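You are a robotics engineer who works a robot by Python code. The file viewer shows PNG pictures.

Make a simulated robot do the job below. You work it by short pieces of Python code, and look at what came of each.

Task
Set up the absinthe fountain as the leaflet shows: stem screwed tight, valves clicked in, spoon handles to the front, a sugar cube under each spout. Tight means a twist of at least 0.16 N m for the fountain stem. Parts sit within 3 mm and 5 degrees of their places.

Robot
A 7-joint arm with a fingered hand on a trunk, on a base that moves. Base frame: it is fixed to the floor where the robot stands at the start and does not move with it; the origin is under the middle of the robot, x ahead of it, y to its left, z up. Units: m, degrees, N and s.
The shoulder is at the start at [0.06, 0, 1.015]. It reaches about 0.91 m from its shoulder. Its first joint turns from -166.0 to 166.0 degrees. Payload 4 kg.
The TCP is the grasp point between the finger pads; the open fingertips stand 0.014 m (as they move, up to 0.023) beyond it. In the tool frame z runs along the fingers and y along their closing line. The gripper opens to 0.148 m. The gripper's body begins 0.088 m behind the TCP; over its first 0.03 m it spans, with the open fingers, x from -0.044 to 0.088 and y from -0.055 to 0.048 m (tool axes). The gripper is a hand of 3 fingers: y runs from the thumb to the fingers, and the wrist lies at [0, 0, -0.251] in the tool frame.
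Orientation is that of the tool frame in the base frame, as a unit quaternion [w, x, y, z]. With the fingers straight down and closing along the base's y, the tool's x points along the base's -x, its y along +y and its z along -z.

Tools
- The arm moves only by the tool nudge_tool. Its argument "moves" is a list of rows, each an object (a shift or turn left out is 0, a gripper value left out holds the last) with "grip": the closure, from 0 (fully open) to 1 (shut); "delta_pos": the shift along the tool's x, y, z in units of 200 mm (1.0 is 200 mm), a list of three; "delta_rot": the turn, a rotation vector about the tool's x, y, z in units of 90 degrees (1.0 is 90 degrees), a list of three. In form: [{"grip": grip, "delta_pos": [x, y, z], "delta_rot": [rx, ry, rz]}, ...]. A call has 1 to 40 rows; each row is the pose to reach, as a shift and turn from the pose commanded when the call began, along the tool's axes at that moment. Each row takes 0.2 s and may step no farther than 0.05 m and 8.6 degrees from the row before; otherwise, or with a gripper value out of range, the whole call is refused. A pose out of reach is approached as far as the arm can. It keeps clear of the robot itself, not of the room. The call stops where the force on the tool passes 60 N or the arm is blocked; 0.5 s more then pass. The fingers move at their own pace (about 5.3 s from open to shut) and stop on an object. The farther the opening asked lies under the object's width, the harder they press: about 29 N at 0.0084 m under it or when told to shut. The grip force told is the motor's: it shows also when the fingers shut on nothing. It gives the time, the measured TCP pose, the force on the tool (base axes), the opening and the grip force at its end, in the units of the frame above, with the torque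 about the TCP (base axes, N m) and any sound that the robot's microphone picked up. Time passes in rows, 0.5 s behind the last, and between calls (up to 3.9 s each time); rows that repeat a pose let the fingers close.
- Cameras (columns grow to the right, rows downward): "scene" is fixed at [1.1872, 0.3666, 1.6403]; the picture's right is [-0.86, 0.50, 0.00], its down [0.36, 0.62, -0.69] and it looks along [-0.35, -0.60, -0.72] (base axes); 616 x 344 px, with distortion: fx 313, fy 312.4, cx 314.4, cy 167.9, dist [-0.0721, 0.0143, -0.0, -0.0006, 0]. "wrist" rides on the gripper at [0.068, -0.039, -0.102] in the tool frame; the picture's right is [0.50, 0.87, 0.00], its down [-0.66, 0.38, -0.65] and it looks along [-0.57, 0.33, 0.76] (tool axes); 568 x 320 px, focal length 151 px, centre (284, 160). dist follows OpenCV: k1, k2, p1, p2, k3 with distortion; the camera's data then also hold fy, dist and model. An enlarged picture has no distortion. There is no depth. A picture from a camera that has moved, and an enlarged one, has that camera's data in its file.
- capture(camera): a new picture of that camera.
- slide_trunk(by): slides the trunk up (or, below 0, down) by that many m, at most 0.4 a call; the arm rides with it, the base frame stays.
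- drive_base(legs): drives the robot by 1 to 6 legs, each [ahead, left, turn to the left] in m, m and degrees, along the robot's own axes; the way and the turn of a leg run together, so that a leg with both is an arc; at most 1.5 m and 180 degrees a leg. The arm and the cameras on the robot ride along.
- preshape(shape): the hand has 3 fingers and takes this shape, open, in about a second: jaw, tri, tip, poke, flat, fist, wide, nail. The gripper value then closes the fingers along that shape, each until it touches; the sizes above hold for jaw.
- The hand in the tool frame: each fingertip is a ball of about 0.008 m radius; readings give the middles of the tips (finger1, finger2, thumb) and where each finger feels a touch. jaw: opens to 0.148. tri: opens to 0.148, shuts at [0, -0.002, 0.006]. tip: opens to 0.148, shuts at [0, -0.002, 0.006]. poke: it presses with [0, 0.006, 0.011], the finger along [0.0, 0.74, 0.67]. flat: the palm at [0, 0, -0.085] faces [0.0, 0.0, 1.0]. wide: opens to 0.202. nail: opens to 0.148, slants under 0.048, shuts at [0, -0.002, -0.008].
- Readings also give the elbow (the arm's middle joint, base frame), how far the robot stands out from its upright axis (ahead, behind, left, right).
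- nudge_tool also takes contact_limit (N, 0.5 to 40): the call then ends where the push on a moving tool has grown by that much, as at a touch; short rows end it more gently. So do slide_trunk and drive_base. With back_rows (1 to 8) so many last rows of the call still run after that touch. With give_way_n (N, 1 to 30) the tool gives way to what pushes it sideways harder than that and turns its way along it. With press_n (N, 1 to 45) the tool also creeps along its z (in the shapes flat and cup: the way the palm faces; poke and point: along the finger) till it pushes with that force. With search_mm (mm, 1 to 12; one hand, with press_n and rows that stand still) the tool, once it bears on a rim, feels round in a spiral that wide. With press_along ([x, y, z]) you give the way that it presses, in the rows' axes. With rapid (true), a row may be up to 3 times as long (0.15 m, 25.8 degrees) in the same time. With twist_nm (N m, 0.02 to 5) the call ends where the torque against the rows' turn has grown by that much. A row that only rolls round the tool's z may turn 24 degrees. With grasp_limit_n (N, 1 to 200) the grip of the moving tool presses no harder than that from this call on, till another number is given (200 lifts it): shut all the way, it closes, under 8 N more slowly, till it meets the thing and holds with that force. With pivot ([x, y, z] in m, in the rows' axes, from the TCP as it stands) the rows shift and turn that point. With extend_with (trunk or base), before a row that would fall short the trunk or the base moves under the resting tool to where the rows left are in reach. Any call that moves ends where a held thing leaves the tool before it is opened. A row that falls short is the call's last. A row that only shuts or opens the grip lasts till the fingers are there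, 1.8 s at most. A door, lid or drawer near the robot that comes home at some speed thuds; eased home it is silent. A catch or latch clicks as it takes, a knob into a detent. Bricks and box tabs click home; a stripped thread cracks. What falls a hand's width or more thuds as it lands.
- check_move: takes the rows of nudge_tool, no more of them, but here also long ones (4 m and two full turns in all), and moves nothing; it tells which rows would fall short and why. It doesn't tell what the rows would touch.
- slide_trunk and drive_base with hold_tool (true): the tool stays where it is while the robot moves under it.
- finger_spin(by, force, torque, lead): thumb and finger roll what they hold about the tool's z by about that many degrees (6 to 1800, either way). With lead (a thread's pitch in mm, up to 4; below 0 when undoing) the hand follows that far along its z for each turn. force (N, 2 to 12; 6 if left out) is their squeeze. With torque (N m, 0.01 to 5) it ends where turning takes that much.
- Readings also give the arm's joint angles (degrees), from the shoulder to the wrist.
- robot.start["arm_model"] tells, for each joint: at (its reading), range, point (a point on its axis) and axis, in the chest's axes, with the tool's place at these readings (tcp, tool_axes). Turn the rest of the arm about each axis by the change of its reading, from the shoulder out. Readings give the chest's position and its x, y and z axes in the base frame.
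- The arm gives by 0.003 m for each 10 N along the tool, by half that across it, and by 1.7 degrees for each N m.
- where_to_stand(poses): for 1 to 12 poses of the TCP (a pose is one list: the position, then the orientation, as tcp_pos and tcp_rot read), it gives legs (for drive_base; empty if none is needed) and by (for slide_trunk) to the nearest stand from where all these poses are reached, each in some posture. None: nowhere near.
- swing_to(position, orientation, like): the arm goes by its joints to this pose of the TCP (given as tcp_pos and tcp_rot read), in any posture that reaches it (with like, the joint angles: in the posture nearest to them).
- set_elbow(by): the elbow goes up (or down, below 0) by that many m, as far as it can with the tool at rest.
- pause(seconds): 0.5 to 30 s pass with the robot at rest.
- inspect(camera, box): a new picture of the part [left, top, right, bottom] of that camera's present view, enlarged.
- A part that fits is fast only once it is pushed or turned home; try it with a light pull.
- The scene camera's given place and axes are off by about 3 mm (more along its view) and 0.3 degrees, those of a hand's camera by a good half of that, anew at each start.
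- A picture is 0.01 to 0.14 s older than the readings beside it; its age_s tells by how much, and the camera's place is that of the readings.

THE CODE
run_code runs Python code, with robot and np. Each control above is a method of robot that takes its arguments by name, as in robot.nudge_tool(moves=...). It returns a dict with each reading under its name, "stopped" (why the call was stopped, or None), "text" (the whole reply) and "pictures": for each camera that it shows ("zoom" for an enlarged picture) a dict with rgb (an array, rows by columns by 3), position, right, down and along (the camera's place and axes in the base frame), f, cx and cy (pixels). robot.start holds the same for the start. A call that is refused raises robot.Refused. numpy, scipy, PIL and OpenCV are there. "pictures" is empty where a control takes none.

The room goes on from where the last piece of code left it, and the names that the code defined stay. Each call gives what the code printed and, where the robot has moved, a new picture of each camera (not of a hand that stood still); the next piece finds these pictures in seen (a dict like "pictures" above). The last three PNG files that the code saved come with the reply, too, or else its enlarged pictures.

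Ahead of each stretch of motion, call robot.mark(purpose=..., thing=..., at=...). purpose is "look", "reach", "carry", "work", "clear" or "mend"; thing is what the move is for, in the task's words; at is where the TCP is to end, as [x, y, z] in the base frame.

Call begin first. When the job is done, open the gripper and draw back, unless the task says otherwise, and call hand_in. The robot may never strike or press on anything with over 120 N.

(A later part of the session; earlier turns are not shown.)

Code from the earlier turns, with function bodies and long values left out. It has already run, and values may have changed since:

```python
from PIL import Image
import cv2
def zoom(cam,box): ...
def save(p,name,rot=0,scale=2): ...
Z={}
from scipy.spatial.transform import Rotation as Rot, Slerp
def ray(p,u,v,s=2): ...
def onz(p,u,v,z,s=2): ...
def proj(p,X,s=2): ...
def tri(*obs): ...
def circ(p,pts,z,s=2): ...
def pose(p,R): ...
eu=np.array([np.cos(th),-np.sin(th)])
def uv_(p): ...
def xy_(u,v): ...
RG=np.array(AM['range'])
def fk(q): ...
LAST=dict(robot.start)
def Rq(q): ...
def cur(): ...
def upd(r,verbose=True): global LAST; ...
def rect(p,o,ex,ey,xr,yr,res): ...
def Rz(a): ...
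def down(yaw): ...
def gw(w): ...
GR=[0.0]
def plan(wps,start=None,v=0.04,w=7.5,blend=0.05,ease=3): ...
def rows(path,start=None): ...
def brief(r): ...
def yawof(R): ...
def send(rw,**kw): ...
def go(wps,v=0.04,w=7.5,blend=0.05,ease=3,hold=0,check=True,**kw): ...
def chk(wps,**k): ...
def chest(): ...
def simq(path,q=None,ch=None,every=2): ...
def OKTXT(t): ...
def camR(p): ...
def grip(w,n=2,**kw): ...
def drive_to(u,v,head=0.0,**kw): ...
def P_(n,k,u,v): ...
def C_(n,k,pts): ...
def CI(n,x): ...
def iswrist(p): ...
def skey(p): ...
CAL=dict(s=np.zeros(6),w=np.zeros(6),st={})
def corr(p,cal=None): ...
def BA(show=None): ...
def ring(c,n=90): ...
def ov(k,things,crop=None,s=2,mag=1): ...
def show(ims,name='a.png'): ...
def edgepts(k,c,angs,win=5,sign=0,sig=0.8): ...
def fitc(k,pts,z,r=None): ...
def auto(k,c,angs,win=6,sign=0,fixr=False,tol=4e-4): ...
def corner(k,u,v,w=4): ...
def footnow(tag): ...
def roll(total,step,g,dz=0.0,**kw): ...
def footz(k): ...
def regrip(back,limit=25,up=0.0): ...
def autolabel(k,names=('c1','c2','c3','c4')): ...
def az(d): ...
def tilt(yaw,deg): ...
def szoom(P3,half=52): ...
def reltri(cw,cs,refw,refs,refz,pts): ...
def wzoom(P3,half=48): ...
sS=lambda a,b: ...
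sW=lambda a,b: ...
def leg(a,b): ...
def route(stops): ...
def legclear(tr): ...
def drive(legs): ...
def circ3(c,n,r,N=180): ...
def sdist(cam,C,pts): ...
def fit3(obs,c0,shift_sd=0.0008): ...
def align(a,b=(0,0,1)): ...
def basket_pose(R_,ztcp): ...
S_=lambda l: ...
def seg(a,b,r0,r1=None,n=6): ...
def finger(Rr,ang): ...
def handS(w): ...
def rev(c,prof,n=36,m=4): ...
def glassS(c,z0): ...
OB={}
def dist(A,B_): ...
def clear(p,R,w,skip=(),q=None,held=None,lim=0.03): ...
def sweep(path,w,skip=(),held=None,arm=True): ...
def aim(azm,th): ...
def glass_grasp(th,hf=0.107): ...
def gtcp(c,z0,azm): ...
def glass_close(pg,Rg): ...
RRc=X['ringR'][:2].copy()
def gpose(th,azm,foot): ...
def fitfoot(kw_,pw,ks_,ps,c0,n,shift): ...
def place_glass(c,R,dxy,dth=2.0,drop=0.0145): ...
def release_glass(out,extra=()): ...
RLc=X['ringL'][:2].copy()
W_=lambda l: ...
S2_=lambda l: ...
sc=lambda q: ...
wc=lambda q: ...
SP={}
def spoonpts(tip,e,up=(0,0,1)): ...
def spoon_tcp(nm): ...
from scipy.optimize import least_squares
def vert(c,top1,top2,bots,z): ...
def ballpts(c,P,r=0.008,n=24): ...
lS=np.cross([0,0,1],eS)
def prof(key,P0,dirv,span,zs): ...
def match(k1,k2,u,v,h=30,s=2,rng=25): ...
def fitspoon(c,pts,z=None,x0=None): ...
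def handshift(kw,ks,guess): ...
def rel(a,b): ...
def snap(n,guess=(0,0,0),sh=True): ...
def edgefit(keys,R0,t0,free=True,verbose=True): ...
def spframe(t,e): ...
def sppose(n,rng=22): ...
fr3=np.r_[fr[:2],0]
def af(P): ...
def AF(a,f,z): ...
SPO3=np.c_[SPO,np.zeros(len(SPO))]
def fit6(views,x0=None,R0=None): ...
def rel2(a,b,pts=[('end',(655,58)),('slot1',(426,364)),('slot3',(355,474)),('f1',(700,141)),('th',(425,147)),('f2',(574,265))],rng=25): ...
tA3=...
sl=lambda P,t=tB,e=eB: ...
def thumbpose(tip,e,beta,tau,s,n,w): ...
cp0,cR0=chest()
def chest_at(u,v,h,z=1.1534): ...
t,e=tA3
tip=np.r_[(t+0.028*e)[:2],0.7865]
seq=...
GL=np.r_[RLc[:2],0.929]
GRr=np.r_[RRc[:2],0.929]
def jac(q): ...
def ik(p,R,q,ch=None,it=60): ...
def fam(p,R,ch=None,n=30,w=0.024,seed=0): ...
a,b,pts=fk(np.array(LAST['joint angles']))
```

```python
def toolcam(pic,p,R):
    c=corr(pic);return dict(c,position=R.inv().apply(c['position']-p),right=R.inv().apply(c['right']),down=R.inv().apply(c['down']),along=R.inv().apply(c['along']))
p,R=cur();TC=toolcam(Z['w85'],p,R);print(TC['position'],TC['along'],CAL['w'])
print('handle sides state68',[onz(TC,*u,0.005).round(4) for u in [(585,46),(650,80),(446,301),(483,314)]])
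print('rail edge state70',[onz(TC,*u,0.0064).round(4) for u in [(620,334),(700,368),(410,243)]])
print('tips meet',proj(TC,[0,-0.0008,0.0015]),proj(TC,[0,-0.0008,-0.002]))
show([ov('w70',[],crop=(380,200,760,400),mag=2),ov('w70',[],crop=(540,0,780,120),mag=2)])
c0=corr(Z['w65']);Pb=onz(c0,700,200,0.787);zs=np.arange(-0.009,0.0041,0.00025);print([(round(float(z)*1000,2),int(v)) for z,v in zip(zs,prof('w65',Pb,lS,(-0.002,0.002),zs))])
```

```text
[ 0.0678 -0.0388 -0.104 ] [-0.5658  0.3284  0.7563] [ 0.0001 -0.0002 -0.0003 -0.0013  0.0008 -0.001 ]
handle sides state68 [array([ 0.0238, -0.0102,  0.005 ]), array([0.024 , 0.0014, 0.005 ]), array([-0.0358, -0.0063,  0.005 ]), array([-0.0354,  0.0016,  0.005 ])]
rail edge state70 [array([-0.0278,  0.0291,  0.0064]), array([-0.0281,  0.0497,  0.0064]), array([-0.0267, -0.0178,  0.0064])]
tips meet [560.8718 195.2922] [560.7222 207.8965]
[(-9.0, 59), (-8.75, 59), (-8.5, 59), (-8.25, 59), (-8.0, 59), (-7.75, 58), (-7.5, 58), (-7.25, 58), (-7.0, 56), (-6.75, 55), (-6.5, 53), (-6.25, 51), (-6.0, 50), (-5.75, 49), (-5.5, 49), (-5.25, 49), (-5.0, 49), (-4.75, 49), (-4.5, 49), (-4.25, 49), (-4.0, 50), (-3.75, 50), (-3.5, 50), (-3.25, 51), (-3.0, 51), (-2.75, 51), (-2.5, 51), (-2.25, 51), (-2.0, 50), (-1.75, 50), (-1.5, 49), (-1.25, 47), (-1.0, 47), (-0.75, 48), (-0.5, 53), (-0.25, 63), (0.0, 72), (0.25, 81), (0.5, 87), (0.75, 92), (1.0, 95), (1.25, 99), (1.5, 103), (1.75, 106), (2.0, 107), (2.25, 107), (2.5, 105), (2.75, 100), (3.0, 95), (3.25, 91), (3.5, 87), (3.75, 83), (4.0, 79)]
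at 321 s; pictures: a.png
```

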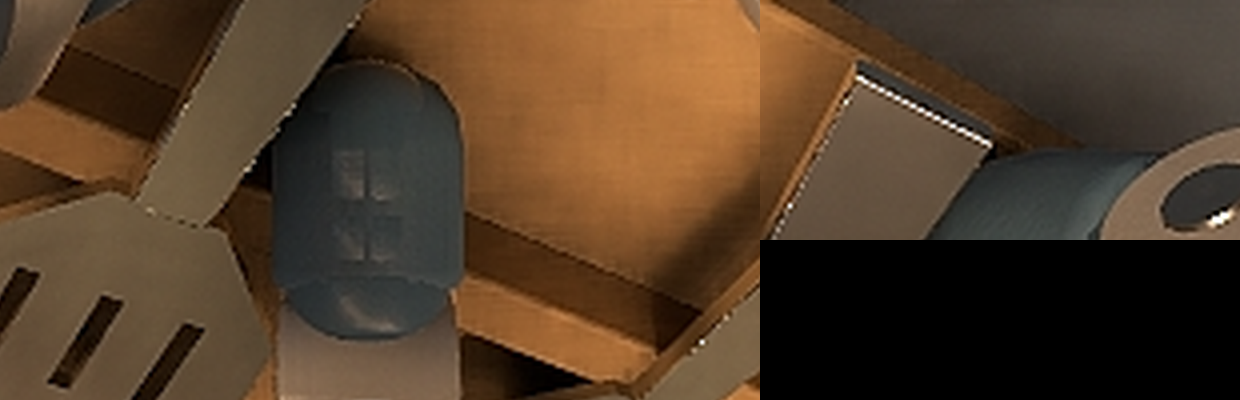

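```python
OFF=np.array([0.003,0,0.0027]);TCpos=TC['position'].copy()
def tcam(pic): return dict(toolcam(pic,*cur()),position=TCpos)
def wcam(pic):
    p,R=cur();return dict(corr(pic),position=p+R.apply(TCpos))
def pinchpose(t,e,s=0.152,tau=15):
    R=aim(az(-e),tau);return np.r_[(t+s*e)[:2],t[2]-0.0018]-R.apply([0,0.00775,0.006]),R
p1,R1=pinchpose(tA3[0]+OFF,tA3[1]);p,R=cur();hov=p1+[0,0,0.014]
def spinpath(p,R,p1,R1,spin,N,lift=0.012,g=None):
    Rz_=lambda a:Rot.from_euler('z',a,degrees=True);sw=(R.inv()*R1*Rz_(-spin)).as_rotvec();out=[]
    k=np.arange(N);sp=np.minimum(1,np.minimum(k+1,N-k)/3.0)
    for f in np.cumsum(sp)/sp.sum(): out.append((p+f*(p1-p)+[0,0,lift*min(1,8*f,8*(1-f))],R*Rot.from_rotvec(sw*f)*Rz_(spin*f),GR[0] if g is None else g))
    return out
path=spinpath(p,R,hov,R1,-272,14,lift=0.006)
print(robot.check_move(moves=rows(path))['text']);sweep(path,0.024)
```

```text
would fall short: row 9, 10, 11, 12, 13, 14 (row 9: joint 5, 7 at its end (1 is at the shoulder); short by 0.001 m and 138.0 degrees; another posture of the arm reaches the last pose; with extend_with the robot looks for a place from which the rows are in reach)
fingertips at the last pose, as now bent (base frame): [[0.781, -0.015, 0.814], [0.775, -0.048, 0.814], [0.75, -0.026, 0.806]]
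q end [ 25.  69.  51.  96.  92. -50. -89.] worst {}
at 321 s; pictures: scene, wrist
```

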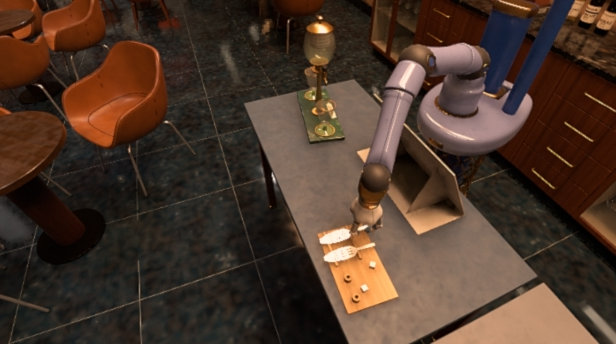

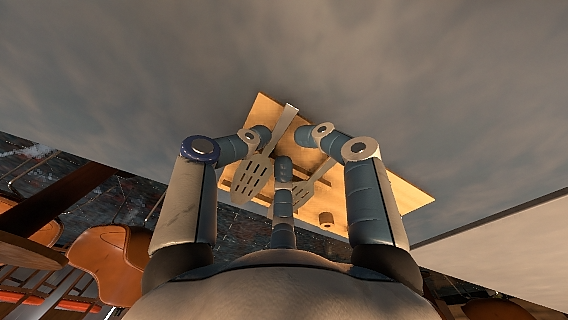

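```python
def rowsU(path):
    rw=rows(path);prev=np.zeros(3)
    for r_ in rw:
        v=np.array(r_['delta_rot'])*90;n=np.linalg.norm(v)
        if n>1e-6:
            alt=v*(1-360/n)
            if np.linalg.norm(alt-prev)<np.linalg.norm(v-prev): v=alt
        prev=v;r_['delta_rot']=[float(x) for x in v/90]
    return rw
path=spinpath(p,R,hov,R1,-272,19,lift=0.008);rw=rowsU(path)
c=robot.check_move(moves=rw);print(c['text'])
if 'every row is in reach' in c['text']:
    robot.mark(purpose='mend',thing='spoon',at=[float(x) for x in p1])
    r=send(rw,rapid=True);print(r['elbow'],clear(*cur(),0.024,q=np.array(r['joint angles']),lim=0.08))
    snap(86,sh=False)
    show([ov('s86',[spoonpts(*tA3)])],'a.png')
    print(proj(wcam(Z['w86']),spoonpts(*tA3)+OFF).round())
```

```text
every row is in reach
fingertips at the last pose, as now bent (base frame): [[0.781, -0.015, 0.814], [0.775, -0.048, 0.814], [0.75, -0.026, 0.806]]
{'time_s': 325.5, 'tcp_pos': [0.7675, -0.0296, 0.8173], 'force': [-0.8, 0.0, -0.1], 'torque': [-0.03, -0.04, 0.01], 'grip_width': 0.0249, 'grip_force': 0.2, 'joint angles': [25.3, 68.9, 50.4, 96.2, 92.8, -49.4, -89.6]} STOP: None
  z axis [ 0.2549 -0.0453 -0.9659] yaw -100.22 chest z 1.1515
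   fingertips: [[0.0163, 0.0096, 0.0064], [-0.0178, 0.0093, 0.0064], [-0.001, -0.0203, 0.0053]]
   joints allow a turn about the tool's z of: [260.0, -80.0]
[0.5717, -0.2467, 1.2508] {'body-leaflet': 72.1, 'arm-leaflet': 63.6}
[[1003.  308.]
 [ 929.  314.]
 [ 838.  301.]
 [ 764.  277.]
 [ 754.  230.]
 [ 759.  223.]
 [ 525.  160.]
 [ 555.  113.]
 [ 782.  199.]
 [ 790.  192.]
 [ 873.  168.]
 [ 958.  195.]
 [1024.  237.]
 [1043.  277.]]
at 325 s; pictures: scene, wrist, b.png, a.png
```

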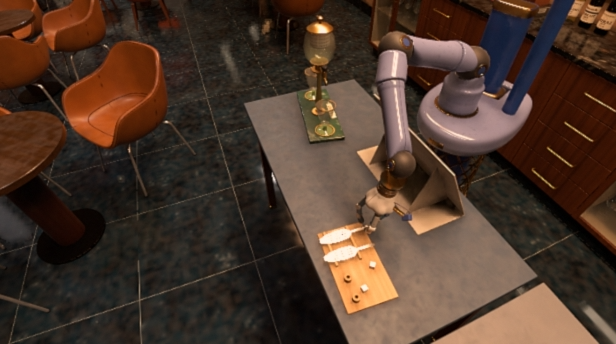

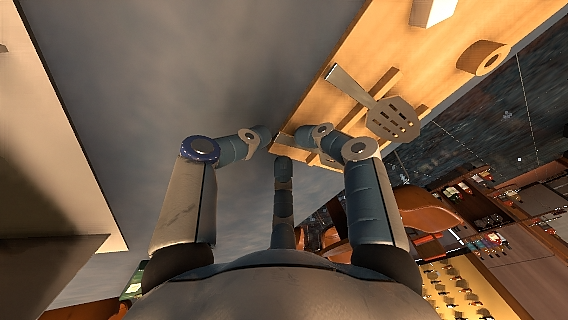

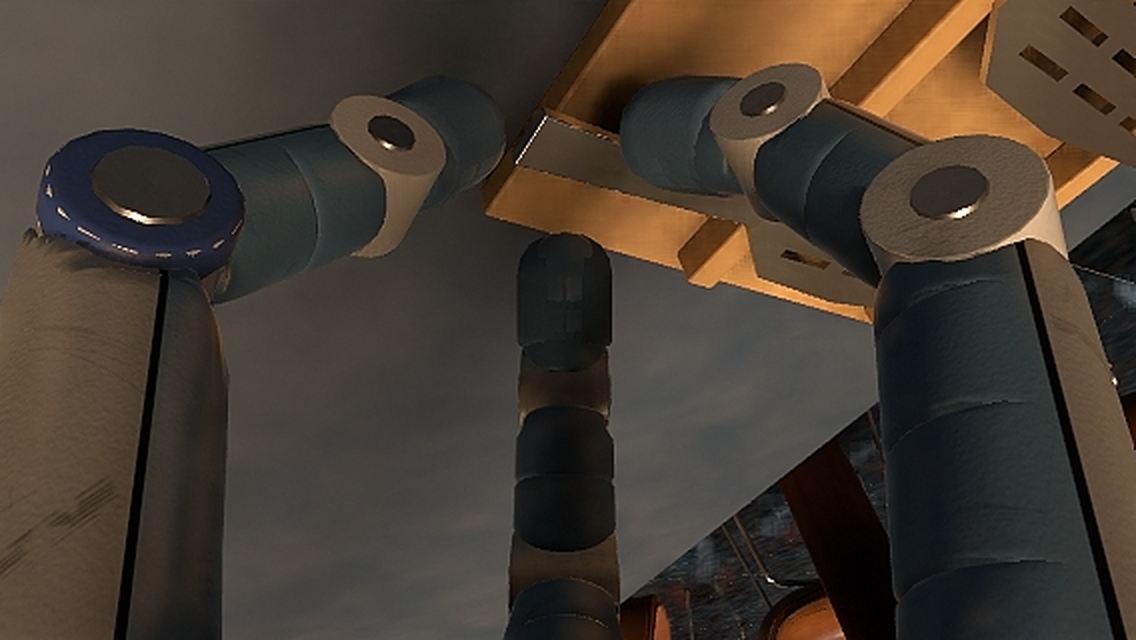

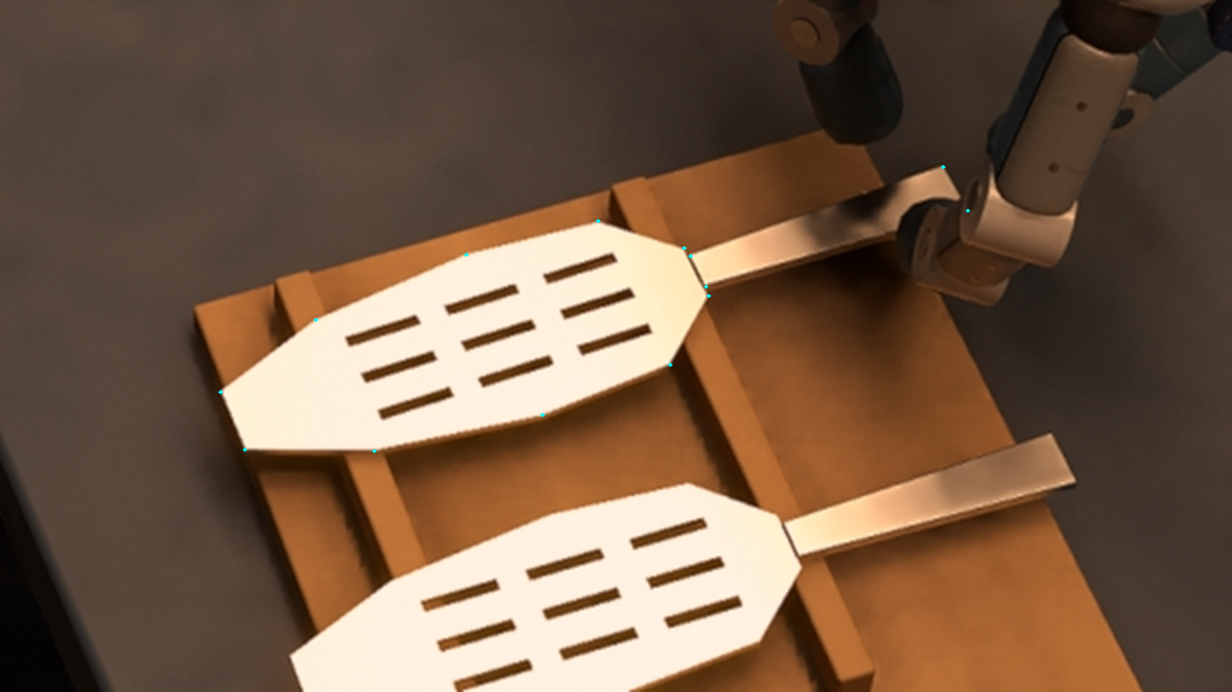

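```python
Z['w86b']=zoom('wrist',[262,55,432,170])
def ovc(k,c,things,crop=None,mag=1):
    p_=Z[k];S=2*mag;im=np.array(Image.fromarray(p_['rgb']).resize((int(p_['rgb'].shape[1]*S),int(p_['rgb'].shape[0]*S)),Image.LANCZOS))
    for t in things:
        for u,v in proj(c,np.asarray(t,float).reshape(-1,3),S):
            if abs(u)<1e4 and abs(v)<1e4: cv2.circle(im,(int((u-.5)*16),int((v-.5)*16)),22,(0,255,255),-1,cv2.LINE_AA,4)
    return im if crop is None else im[int(crop[1]*mag):int(crop[3]*mag),int(crop[0]*mag):int(crop[2]*mag)]
c=wcam(Z['w86b']);show([ovc('w86b',c,[spoonpts(*tA3)+OFF,spoonpts(*SP['B'])+OFF])]);print(proj(c,spoonpts(*SP['B'])+OFF).round())
```

```text
[[917. 489.]
 [835. 488.]
 [744. 454.]
 [675. 400.]
 [691. 316.]
 [700. 305.]
 [455. 138.]
 [518.  50.]
 [741. 265.]
 [754. 254.]
 [863. 226.]
 [940. 289.]
 [983. 375.]
 [978. 445.]]
at 325 s; pictures: a.png
```

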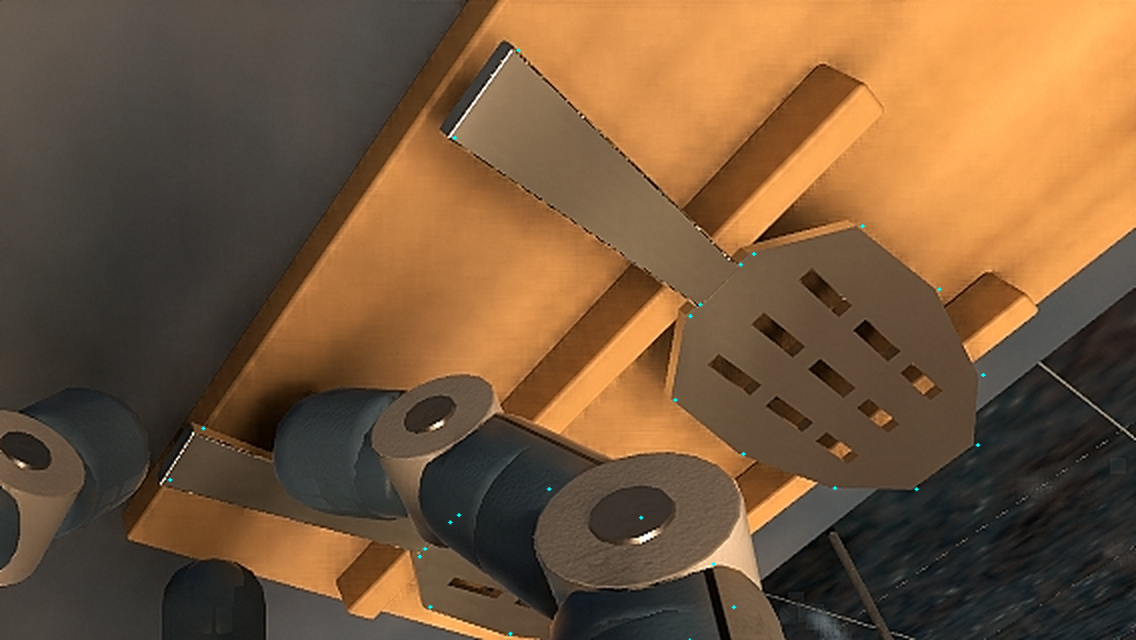

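```python
def offs(obs):
    """obs: (cam, P, uv). shift to add to the P's so that they match"""
    r_=least_squares(lambda d:np.concatenate([proj(c,P+d)-uv for c,P,uv in obs]),np.zeros(3),loss='soft_l1');print('offset mm',np.round(r_.x*1000,2),'rms',np.sqrt((r_.fun**2).mean()).round(2));return r_.x
SA=spoonpts(*tA3);SB=spoonpts(*SP['B']);SA[5:9,2]+=0.0005;SB[5:9,2]+=0.0005;c1=wcam(Z['w86'])
OF2=offs([(c1,SA[6],(518,163)),(c1,SA[7],(547,117)),(c,SB[6],(450,139)),(c,SB[7],(513,49)),(c,SB[5],(697,304)),(c,SB[8],(737,264)),(c,SB[10],(858,226)),(c,SB[3],(673,398)),(c,SB[0],(913,489)),(c,SB[13],(973,445)),(c,SB[12],(978,374))])
p1,R1=pinchpose(tA3[0]+OF2,tA3[1]);print(p1,cur()[0],'thumb centre',p1+R1.apply([0,-0.02,0.006]),'table',0.7805+OF2[2])
```

```text
offset mm [ 1.78 -0.12  2.74] rms 1.37
[ 0.7663 -0.0296  0.8029] [ 0.7675 -0.0296  0.8173] thumb centre [ 0.7488 -0.0264  0.792 ] table 0.7832366707580911
at 325 s; pictures: none, as the robot has not moved
```

```python
robot.mark(purpose='reach',thing='spoon',at=[float(x) for x in p1])
r=go([(p1+[0,0,0.0004],R1,gw(0.020))],v=0.007,contact_limit=4)
if not r['stopped']: r=send([dict(grip=gw(0.0125))],grasp_limit_n=3)
snap(87,sh=False);show([ov('s87',[spoonpts(*tA3)])],'a.png')
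```

```text
{'time_s': 326.8, 'tcp_pos': [0.7663, -0.0296, 0.8029], 'force': [1.2, -0.2, -0.6], 'torque': [-0.03, -0.01, -0.03], 'grip_width': 0.0186, 'grip_force': 0.1, 'joint angles': [24.5, 70.2, 49.2, 95.7, 91.4, -48.5, -88.3]} STOP: None
  z axis [ 0.2547 -0.0483 -0.9658] yaw -100.33 chest z 1.1515
   fingertips: [[0.0154, 0.0088, 0.0063], [-0.0152, 0.0094, 0.0059], [0.0009, -0.0179, 0.0057]]
   joints allow a turn about the tool's z of: [260.0, -80.0]
{'time_s': 327.9, 'tcp_pos': [0.7664, -0.0296, 0.8032], 'force': [0.1, 0.5, 0.8], 'torque': [-0.03, 0.04, -0.02], 'grip_width': 0.0147, 'grip_force': 3.6, 'joint angles': [24.6, 70.2, 49.3, 95.7, 91.3, -48.5, -88.3]} STOP: None
  z axis [ 0.2547 -0.0483 -0.9658] yaw -100.33 chest z 1.1516
   mean force: [0.29, 0.07, 0.15]
   fingertips: [[0.0119, 0.0065, 0.0044], [-0.0119, 0.0063, 0.0057], [-0.0004, -0.0123, 0.005]]
   touch: [[0.0057, 0.0061, 0.0046], [-0.0057, 0.0065, 0.0051], -]
   joints allow a turn about the tool's z of: [260.0, -80.0]
at 328 s; pictures: scene, wrist, b.png, a.png
```

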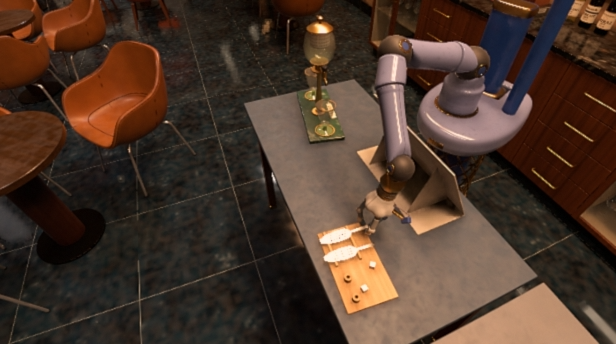

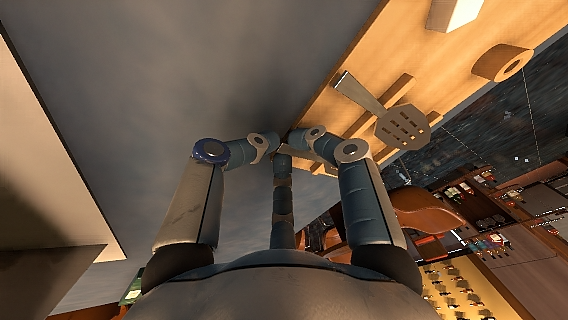

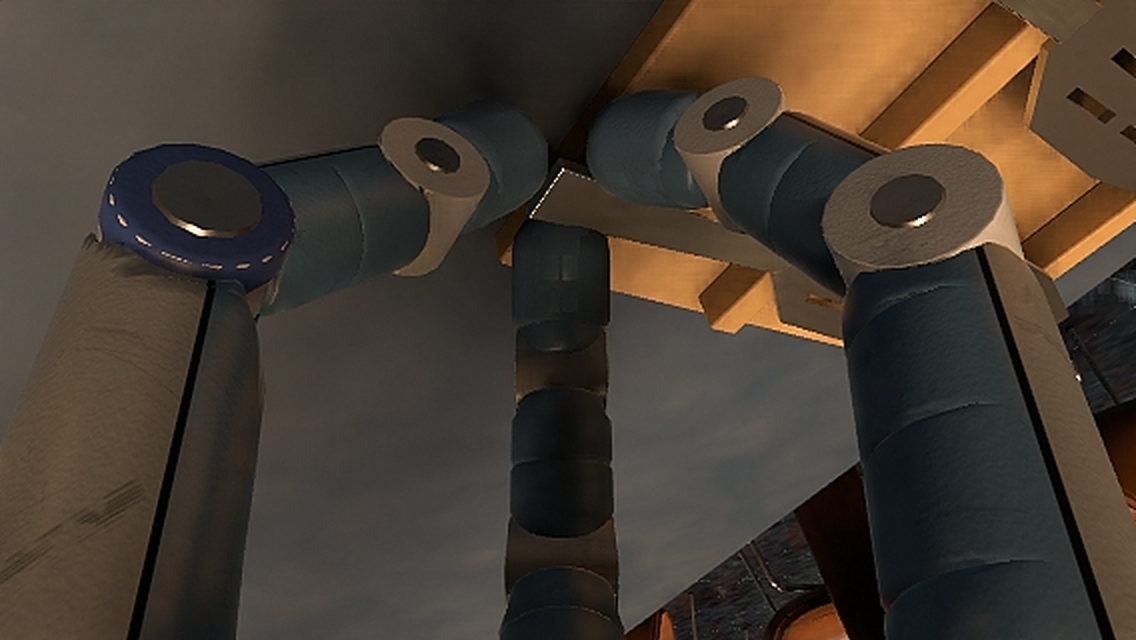

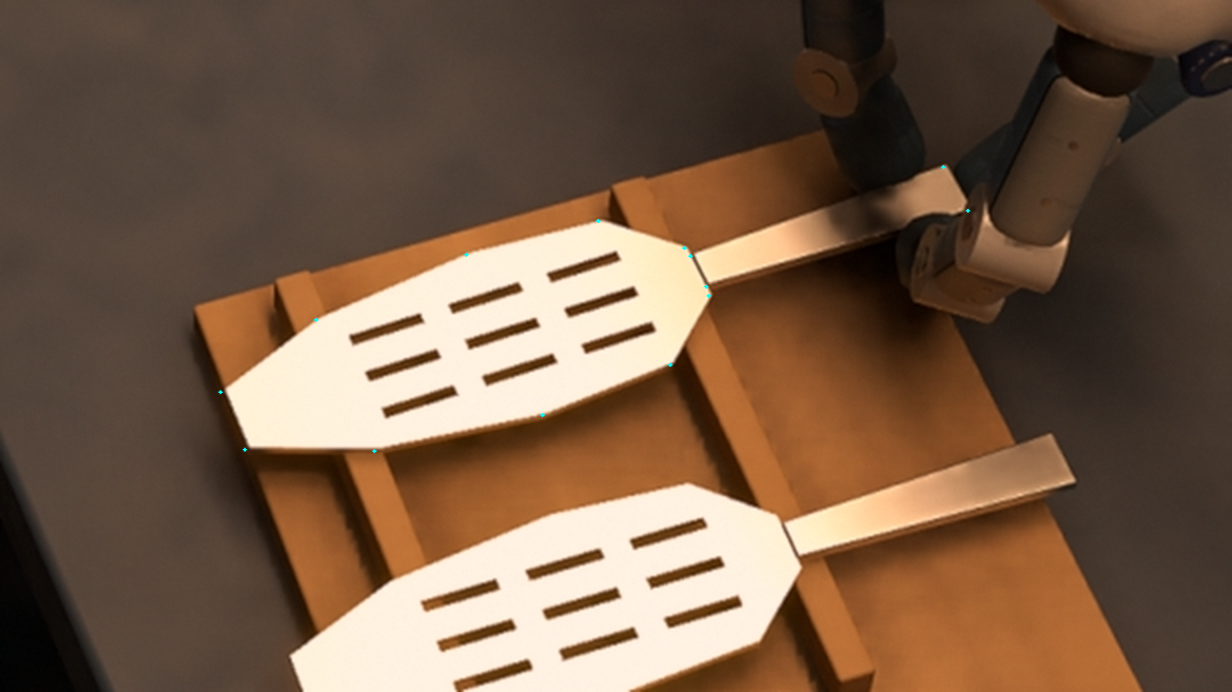

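```python
HT=np.array([0,0.0063,0.005]);p,R=cur();eA=tA3[1];H0=p+R.apply(HT);SH=0.152
TbA=H0-SH*eA+0.026*eA+[0,0,-0.0104]      # braced tip, lower edge
def hingepose(T,e,beta,tau,s,n=0.0014):
    b=np.radians(beta);a=e*np.cos(b)+np.array([0,0,np.sin(b)]);nn=-e*np.sin(b)+np.array([0,0,np.cos(b)])
    R=aim(az(-e),tau);return T+0.002*np.sin(b)*e+s*a+n*nn-R.apply(HT),R
wps=[(p+0.0295*eA+[0,0,0.0008],R,None),(*hingepose(TbA+0.003*eA,eA,8,17,SH),None),(*hingepose(TbA+0.002*eA,eA,16,20,SH),None)]
path=chk(wps,v=0.008,blend=0.003);sweep(path,0.014)
robot.mark(purpose='work',thing='spoon',at=[float(x) for x in wps[-1][0]])
r=go(wps,v=0.008,blend=0.003)
def snap2(n,P):
    Z['w%d'%n]=zoom('wrist',[234,100,394,225]);Z['s%d'%n]=szoom(P,44)
    show([ov('s%d'%n,[])],'a.png');show([ov('w%d'%n,[])],'b.png')
PA=np.array([0.815,-0.04,0.82]);snap2(88,PA)
```

```text
10 rows: every row is in reach
fingertips at the last pose, as now bent (base frame): [[0.753, -0.015, 0.833], [0.749, -0.039, 0.833], [0.735, -0.024, 0.827]]
q end [ 24.  63.  50. 106.  85. -49. -77.] worst {}
{'time_s': 330.0, 'tcp_pos': [0.7435, -0.0242, 0.8304], 'force': [0.5, -0.2, 0.0], 'torque': [0.03, 0.02, 0.0], 'grip_width': 0.0147, 'grip_force': 3.1, 'joint angles': [24.7, 64.6, 49.9, 105.2, 84.9, -49.1, -77.1]} STOP: stopped in row 9: the held thing left the tool; the commanded pose is now the measured one
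  z axis [ 0.3263 -0.0595 -0.9434] yaw -100.53 chest z 1.1535
   fingertips: [[0.0136, 0.0062, 0.0053], [-0.0119, 0.0063, 0.0057], [-0.0004, -0.0123, 0.005]]
   touch: [[0.0059, 0.0059, 0.005], [-0.0049, 0.006, 0.0048], -]
   joints allow a turn about the tool's z of: [250.0, -90.0]
   stopped in row 9: the held thing left the tool; the commanded pose is now the measured one
at 330 s; pictures: scene, wrist, a.png, b.png
```

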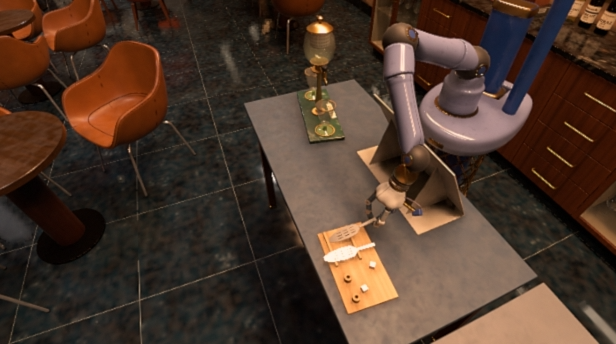

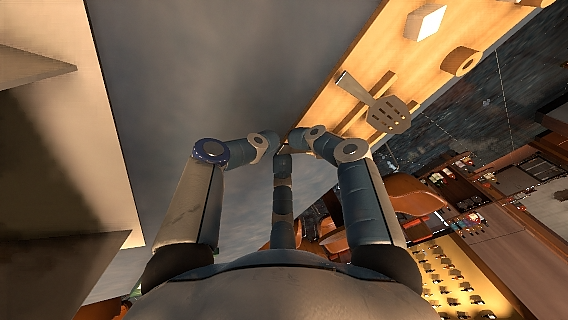

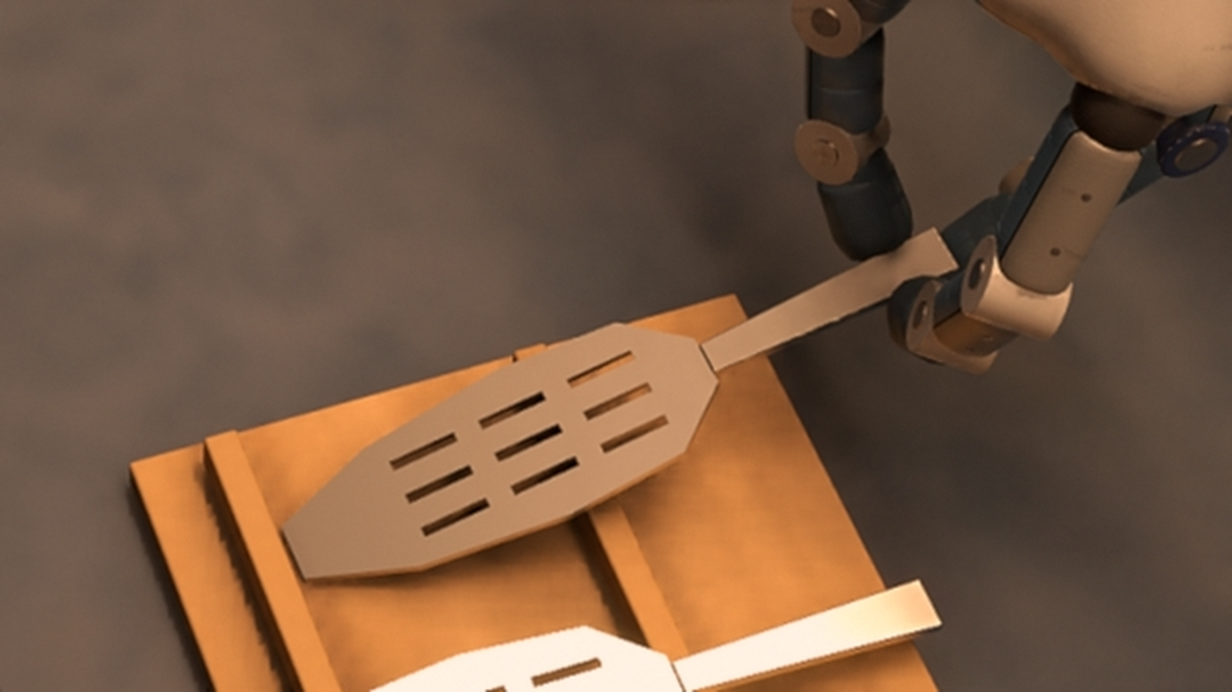

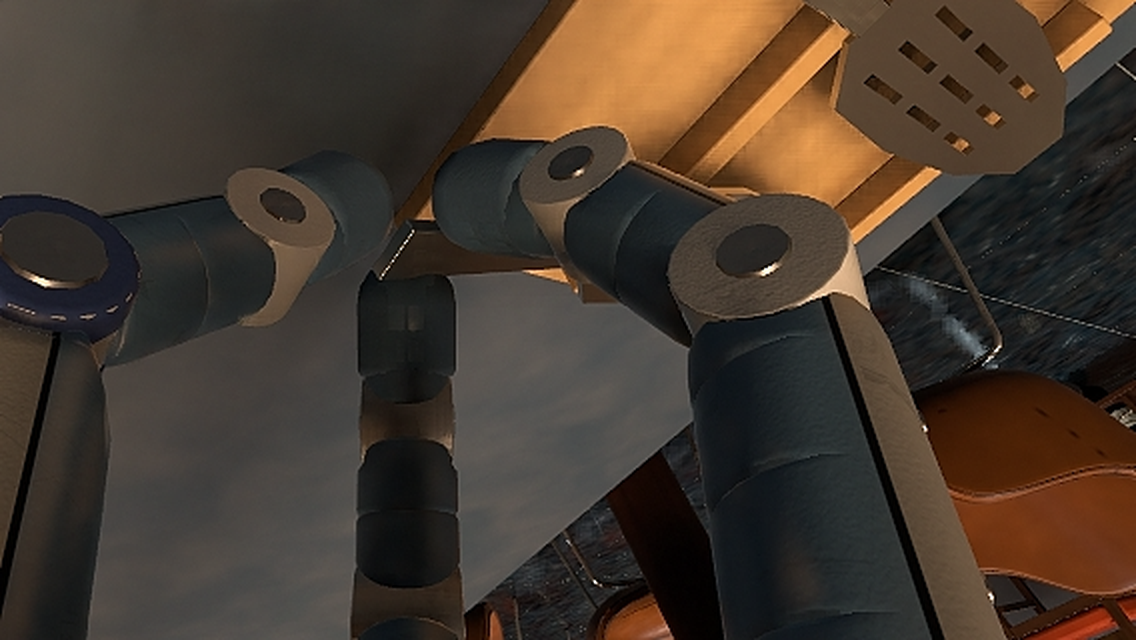

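```python
def fitinc(c,pts,ztip=0.7885,x0=None):
    def mk(x): return np.array([x[0],x[1],ztip]),Rot.from_euler('ZYX',[x[2],-x[3],x[4]],degrees=True)
    def f(x):
        t,R=mk(x);S=t+R.apply(SPO3);return np.concatenate([proj(c,S[i])-uv for i,uv in pts.items()])
    r_=least_squares(f,x0 or [0.895,-0.053,170,14,0],x_scale=[.001,.001,1,1,1]);print(r_.x.round(4),'rms',np.sqrt((r_.fun**2).mean()).round(2));return mk(r_.x)
t,Rr=fitinc(corr(Z['s88']),{0:(282,527),13:(305,578),3:(615,322),10:(682,452),6:(935,228),7:(958,268),5:(702,343),8:(718,372),12:(424,567),1:(370,447)})
print('tip s_B',[sl(P) for P in t+Rr.apply(SPO3[[0,13]])])
p,R=cur();H=p+R.apply(HT);d=H-TbA;print('hinge from braced tip',d@eA,d[2],np.degrees(np.arctan2(d[2],d@eA)),'scene hinge',t+Rr.apply([0.152,0,-0.0006])+OF2,H)
print(clear(p,R,0.014,q=np.array(LAST['joint angles']),lim=0.08))
```

```text
[  0.8931  -0.0522 170.474   13.0445  -0.2978] rms 1.97
tip s_B [array([36.3, 67.2]), array([36.9, 53.2])]
hinge from braced tip 0.1492746830188598 0.03816850604327593 14.342832617558354 scene hinge [ 0.7487 -0.0278  0.825 ] [ 0.751  -0.0256  0.8278]
{'body-leaflet': 32.3, 'arm-leaflet': 33.3}
at 330 s; pictures: none, as the robot has not moved
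```

```python
wps=[(*hingepose(TbA+0.001*eA,eA,18,22,SH),None),(*hingepose(TbA,eA,18,22,0.134),None)]
path=plan(wps,v=0.005,blend=0.002);sweep(path,0.014)
r=go(wps,v=0.005,blend=0.002,contact_limit=7)
snap2(89,PA)
```

```text
q end [ 24.  65.  49. 103.  83. -49. -77.] worst {'body-leaflet': (27.6, 2), 'arm-leaflet': (27.5, 2)}
{'time_s': 331.9, 'tcp_pos': [0.7634, -0.031, 0.8343], 'force': [-1.2, -0.5, 0.3], 'torque': [0.01, 0.0, -0.01], 'grip_width': 0.0147, 'grip_force': 2.9, 'joint angles': [24.4, 64.5, 48.8, 103.1, 83.5, -48.4, -77.5]} STOP: None
  z axis [ 0.3622 -0.0668 -0.9297] yaw -100.49 chest z 1.1535
   fingertips: [[0.0121, 0.005, 0.005], [-0.0119, 0.0063, 0.0057], [-0.0007, -0.0125, 0.0046]]
   touch: [[0.0051, 0.0052, 0.0047], [-0.0056, 0.0043, 0.0048], [-0.0001, -0.0153, -0.0128]]
   joints allow a turn about the tool's z of: [270.0, -90.0]
at 332 s; pictures: scene, wrist, a.png, b.png
```

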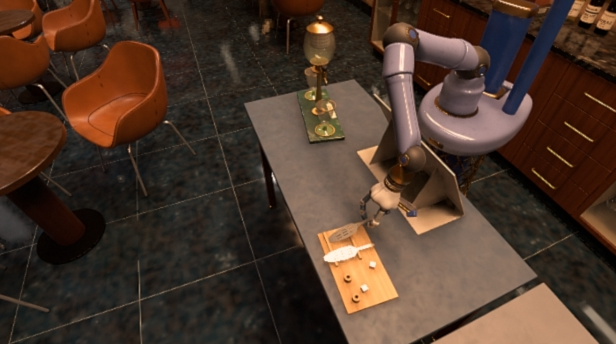

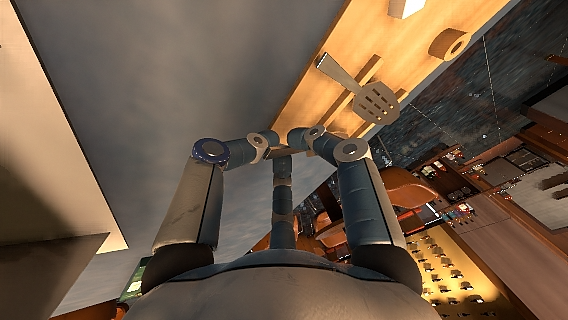

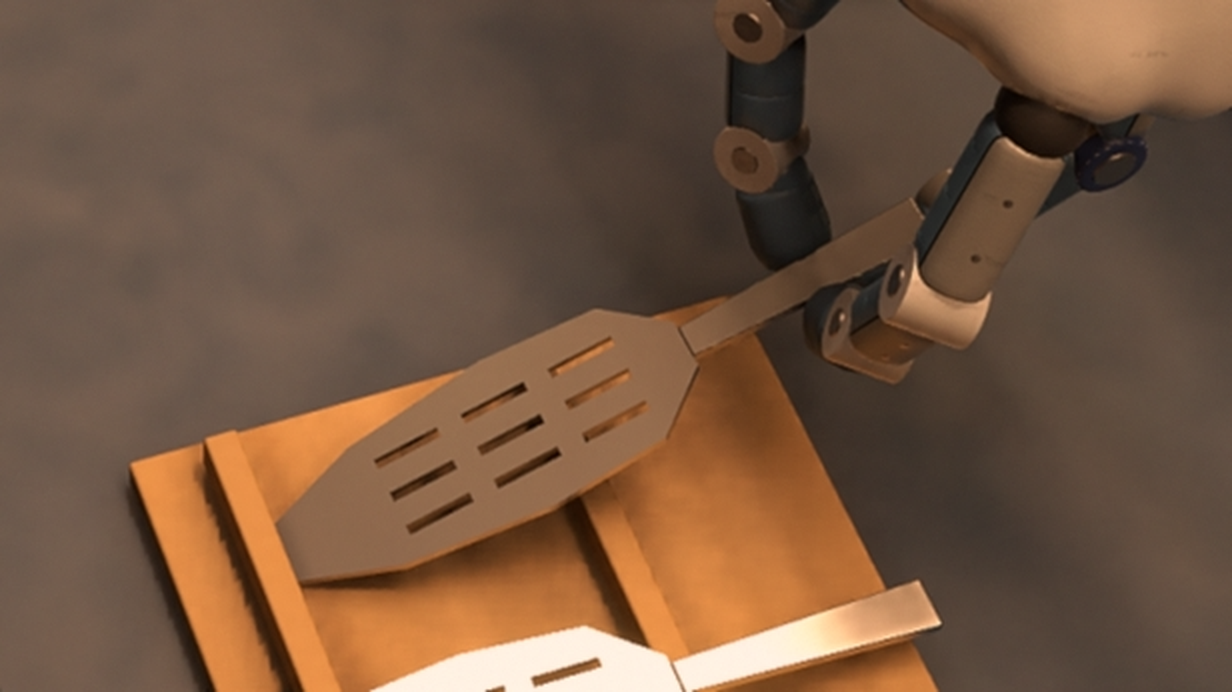

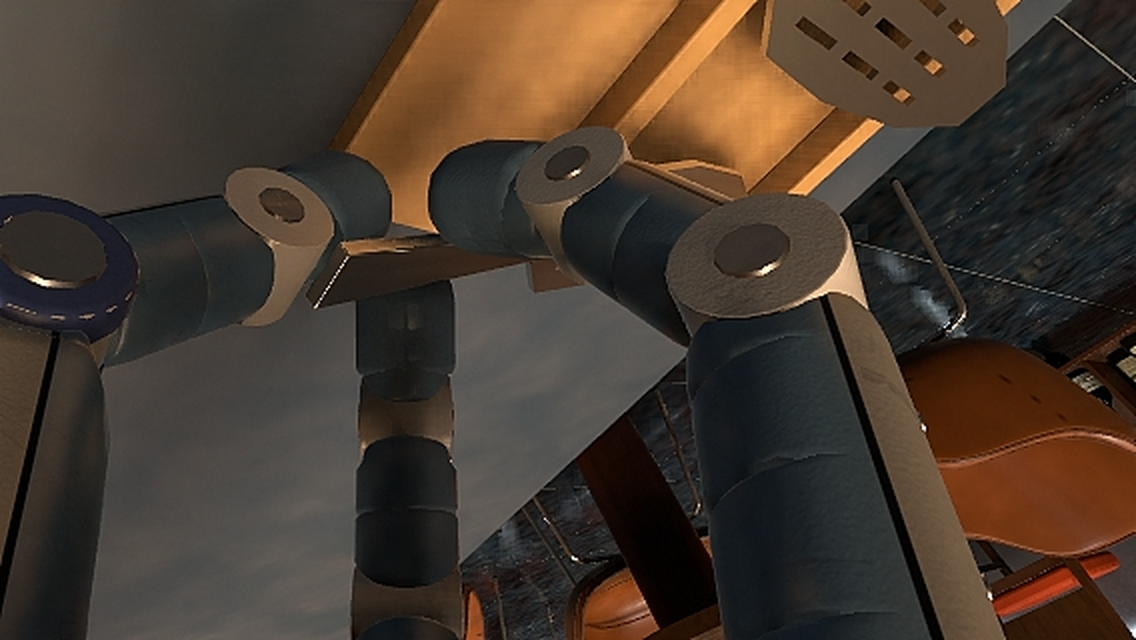

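```python
t,Rr=fitinc(corr(Z['s89']),{3:(594,309),10:(667,437),6:(913,198),5:(680,325),8:(698,355),12:(411,566),1:(356,446),11:(548,511)},x0=[0.897,-0.053,170,18,0])
eA2=Rr.apply([1,0,0]);eA2[2]=0;eA2/=np.linalg.norm(eA2)
p,R=cur();thc=p+R.apply([0,-0.0175,0.006]);Tb2=np.r_[(t+OF2)[:2],TbA[2]];print(Tb2,TbA,az(thc-Tb2),az(eA2),np.linalg.norm(thc-Tb2))
e_=thc-Tb2;e_[2]=0;e_/=np.linalg.norm(e_)
W_=0.019
wps=[(*thumbpose(Tb2,e_,b,ta,s,-0.008,W_),gw(W_)) for b,ta,s in [(24,24,0.147),(34,28,0.137),(45,33,0.131)]]
path=chk(wps,v=0.008,blend=0.02);sweep(path,W_)
robot.mark(purpose='work',thing='spoon',at=[float(x) for x in wps[-1][0]])
r=send([dict(grip=gw(W_))]+rows(path))
snap2(90,PA+[0.01,0,0.04])
```

```text
[  0.8964  -0.0525 169.9245  20.1344  -0.5496] rms 3.13
[ 0.8982 -0.0526  0.7896] [ 0.8976 -0.0534  0.7896] 170.75924343184428 169.92454345535285 0.15406280201049558
12 rows: every row is in reach
fingertips at the last pose, as now bent (base frame): [[0.822, -0.027, 0.891], [0.819, -0.051, 0.891], [0.805, -0.036, 0.881]]
q end [ 24.  59.  48. 104.  75. -49. -72.] worst {}
{'time_s': 335.4, 'tcp_pos': [0.8123, -0.0384, 0.8924], 'force': [-0.5, 1.1, 0.3], 'torque': [0.01, 0.0, 0.0], 'grip_width': 0.0184, 'grip_force': 0.1, 'joint angles': [24.4, 59.2, 48.8, 103.3, 75.3, -49.4, -73.3]} STOP: None
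  z axis [ 0.5373 -0.0876 -0.8388] yaw -98.87 chest z 1.1538
   fingertips: [[0.014, 0.006, 0.0054], [-0.0129, 0.0061, 0.005], [0.0004, -0.0148, 0.005]]
   joints allow a turn about the tool's z of: [280.0, -100.0]
at 335 s; pictures: scene, wrist, a.png, b.png
```

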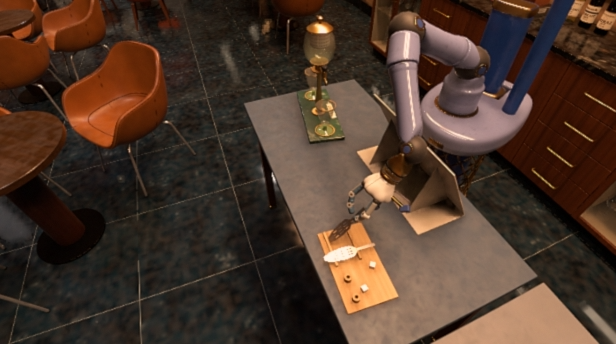

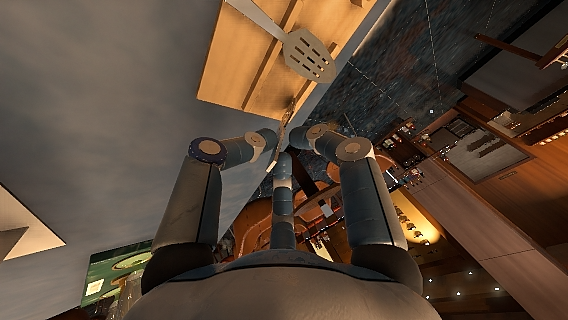

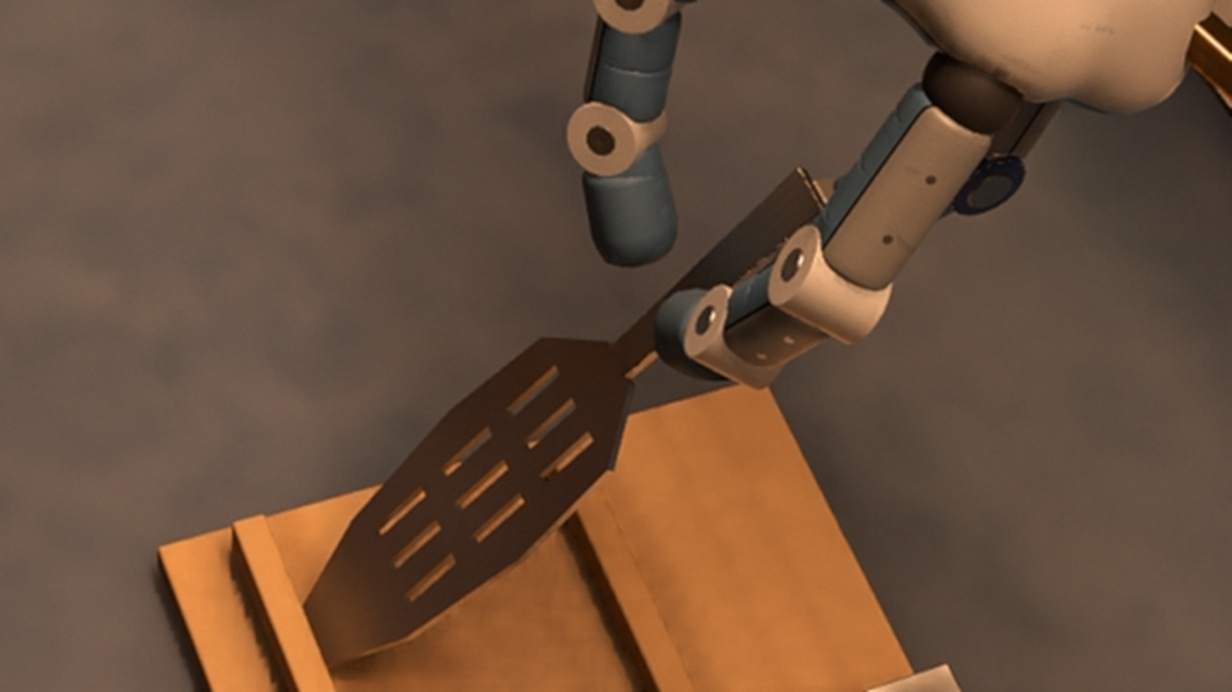

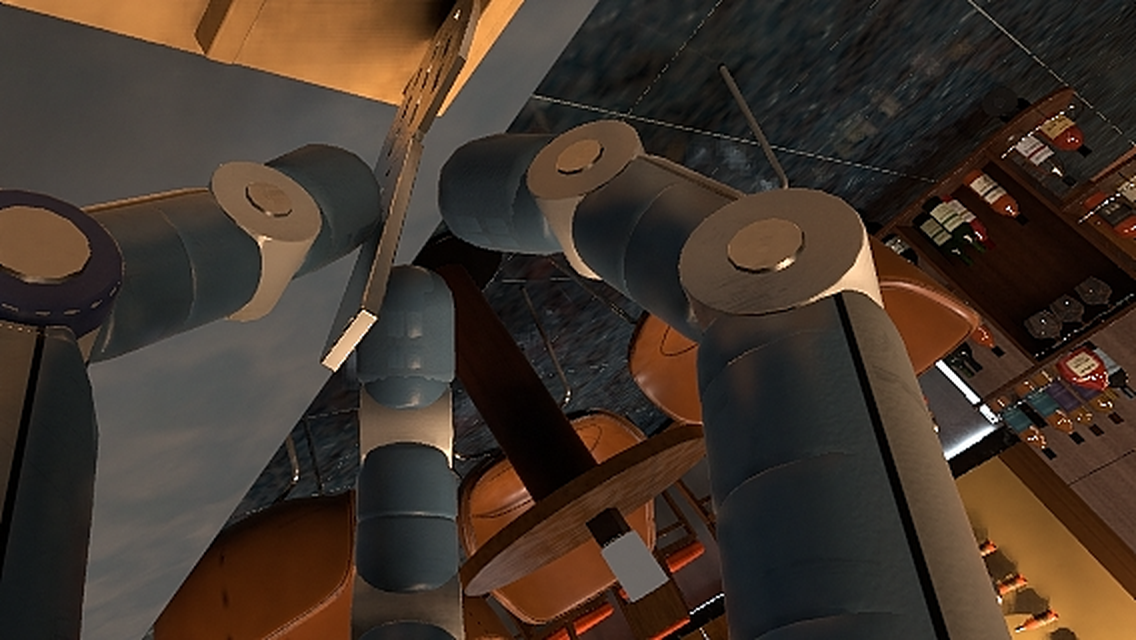

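```python
t,Rr=fitinc(corr(Z['s90']),{3:(541,338),10:(610,468),6:(798,168),5:(613,343),8:(626,371),12:(409,639),1:(351,522),2:(447,413),11:(517,561)},ztip=0.788,x0=[0.897,-0.053,170,46,0])
p,R=cur();print('axis in tool',[R.inv().apply(t+OF2+Rr.apply([s,0,-0.0006])-p).round(4) for s in (0.103,0.128,0.1625)])
Rt=R.inv()*Rr;tc=tcam(Z['w90'])
ob={(0.1625,-0.0057,-0.002):(361,309),(0.1625,-0.0057,0.0008):(375,318),(0.1625,0.0057,-0.002):(324,360),(0.1625,0.0057,0.0008):(335,371),(0.1032,-0.0039,-0.002):(409,137),(0.1032,-0.0039,0.0008):(421,140)}
r_=least_squares(lambda x:np.concatenate([proj(tc,x+Rt.apply(np.array(k)-[0.128,0,-0.0006]))-v for k,v in ob.items()]),[0,-0.005,0.005]);print(r_.x,np.round(r_.fun,1))
```

```text
[  0.8973  -0.0523 169.9965  47.1858  -1.0618] rms 2.16
axis in tool [array([0.0011, 0.0003, 0.0318]), array([ 0.0013, -0.004 ,  0.0071]), array([ 0.0017, -0.0099, -0.0269])]
[ 0.0003 -0.0047  0.0065] [-3.  -1.9  1.1 -0.2 -6.2 -0.4  0.  -1.5  5.7  0.4  5.7  5.4]
at 335 s; pictures: none, as the robot has not moved
```

```python
r=send([dict(grip=1.0,delta_pos=[0.0007/0.2,-0.002/0.2,0],delta_rot=[-2/90,0,0])]*2,grasp_limit_n=7.5)
snap2(91,PA+[0.01,0,0.04])
```

```text
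{'time_s': 336.2, 'tcp_pos': [0.8114, -0.0363, 0.8904], 'force': [-0.6, 0.1, 1.1], 'torque': [0.0, 0.02, -0.01], 'grip_width': 0.0015, 'grip_force': 2.3, 'joint angles': [23.9, 59.0, 48.1, 105.1, 71.0, -50.0, -68.6]} STOP: None
  z axis [ 0.5691 -0.0882 -0.8175] yaw -98.98 chest z 1.1539
   fingertips: [[0.0094, 0.006, 0.0071], [-0.0091, 0.0042, 0.0058], [-0.0013, -0.01, 0.0063]]
   touch: [[0.0051, 0.001, 0.0064], [-0.0053, 0.0, 0.0068], [0.0006, -0.0026, 0.0058]]
   joints allow a turn about the tool's z of: [280.0, -110.0]
at 336 s; pictures: scene, wrist, a.png, b.png
```

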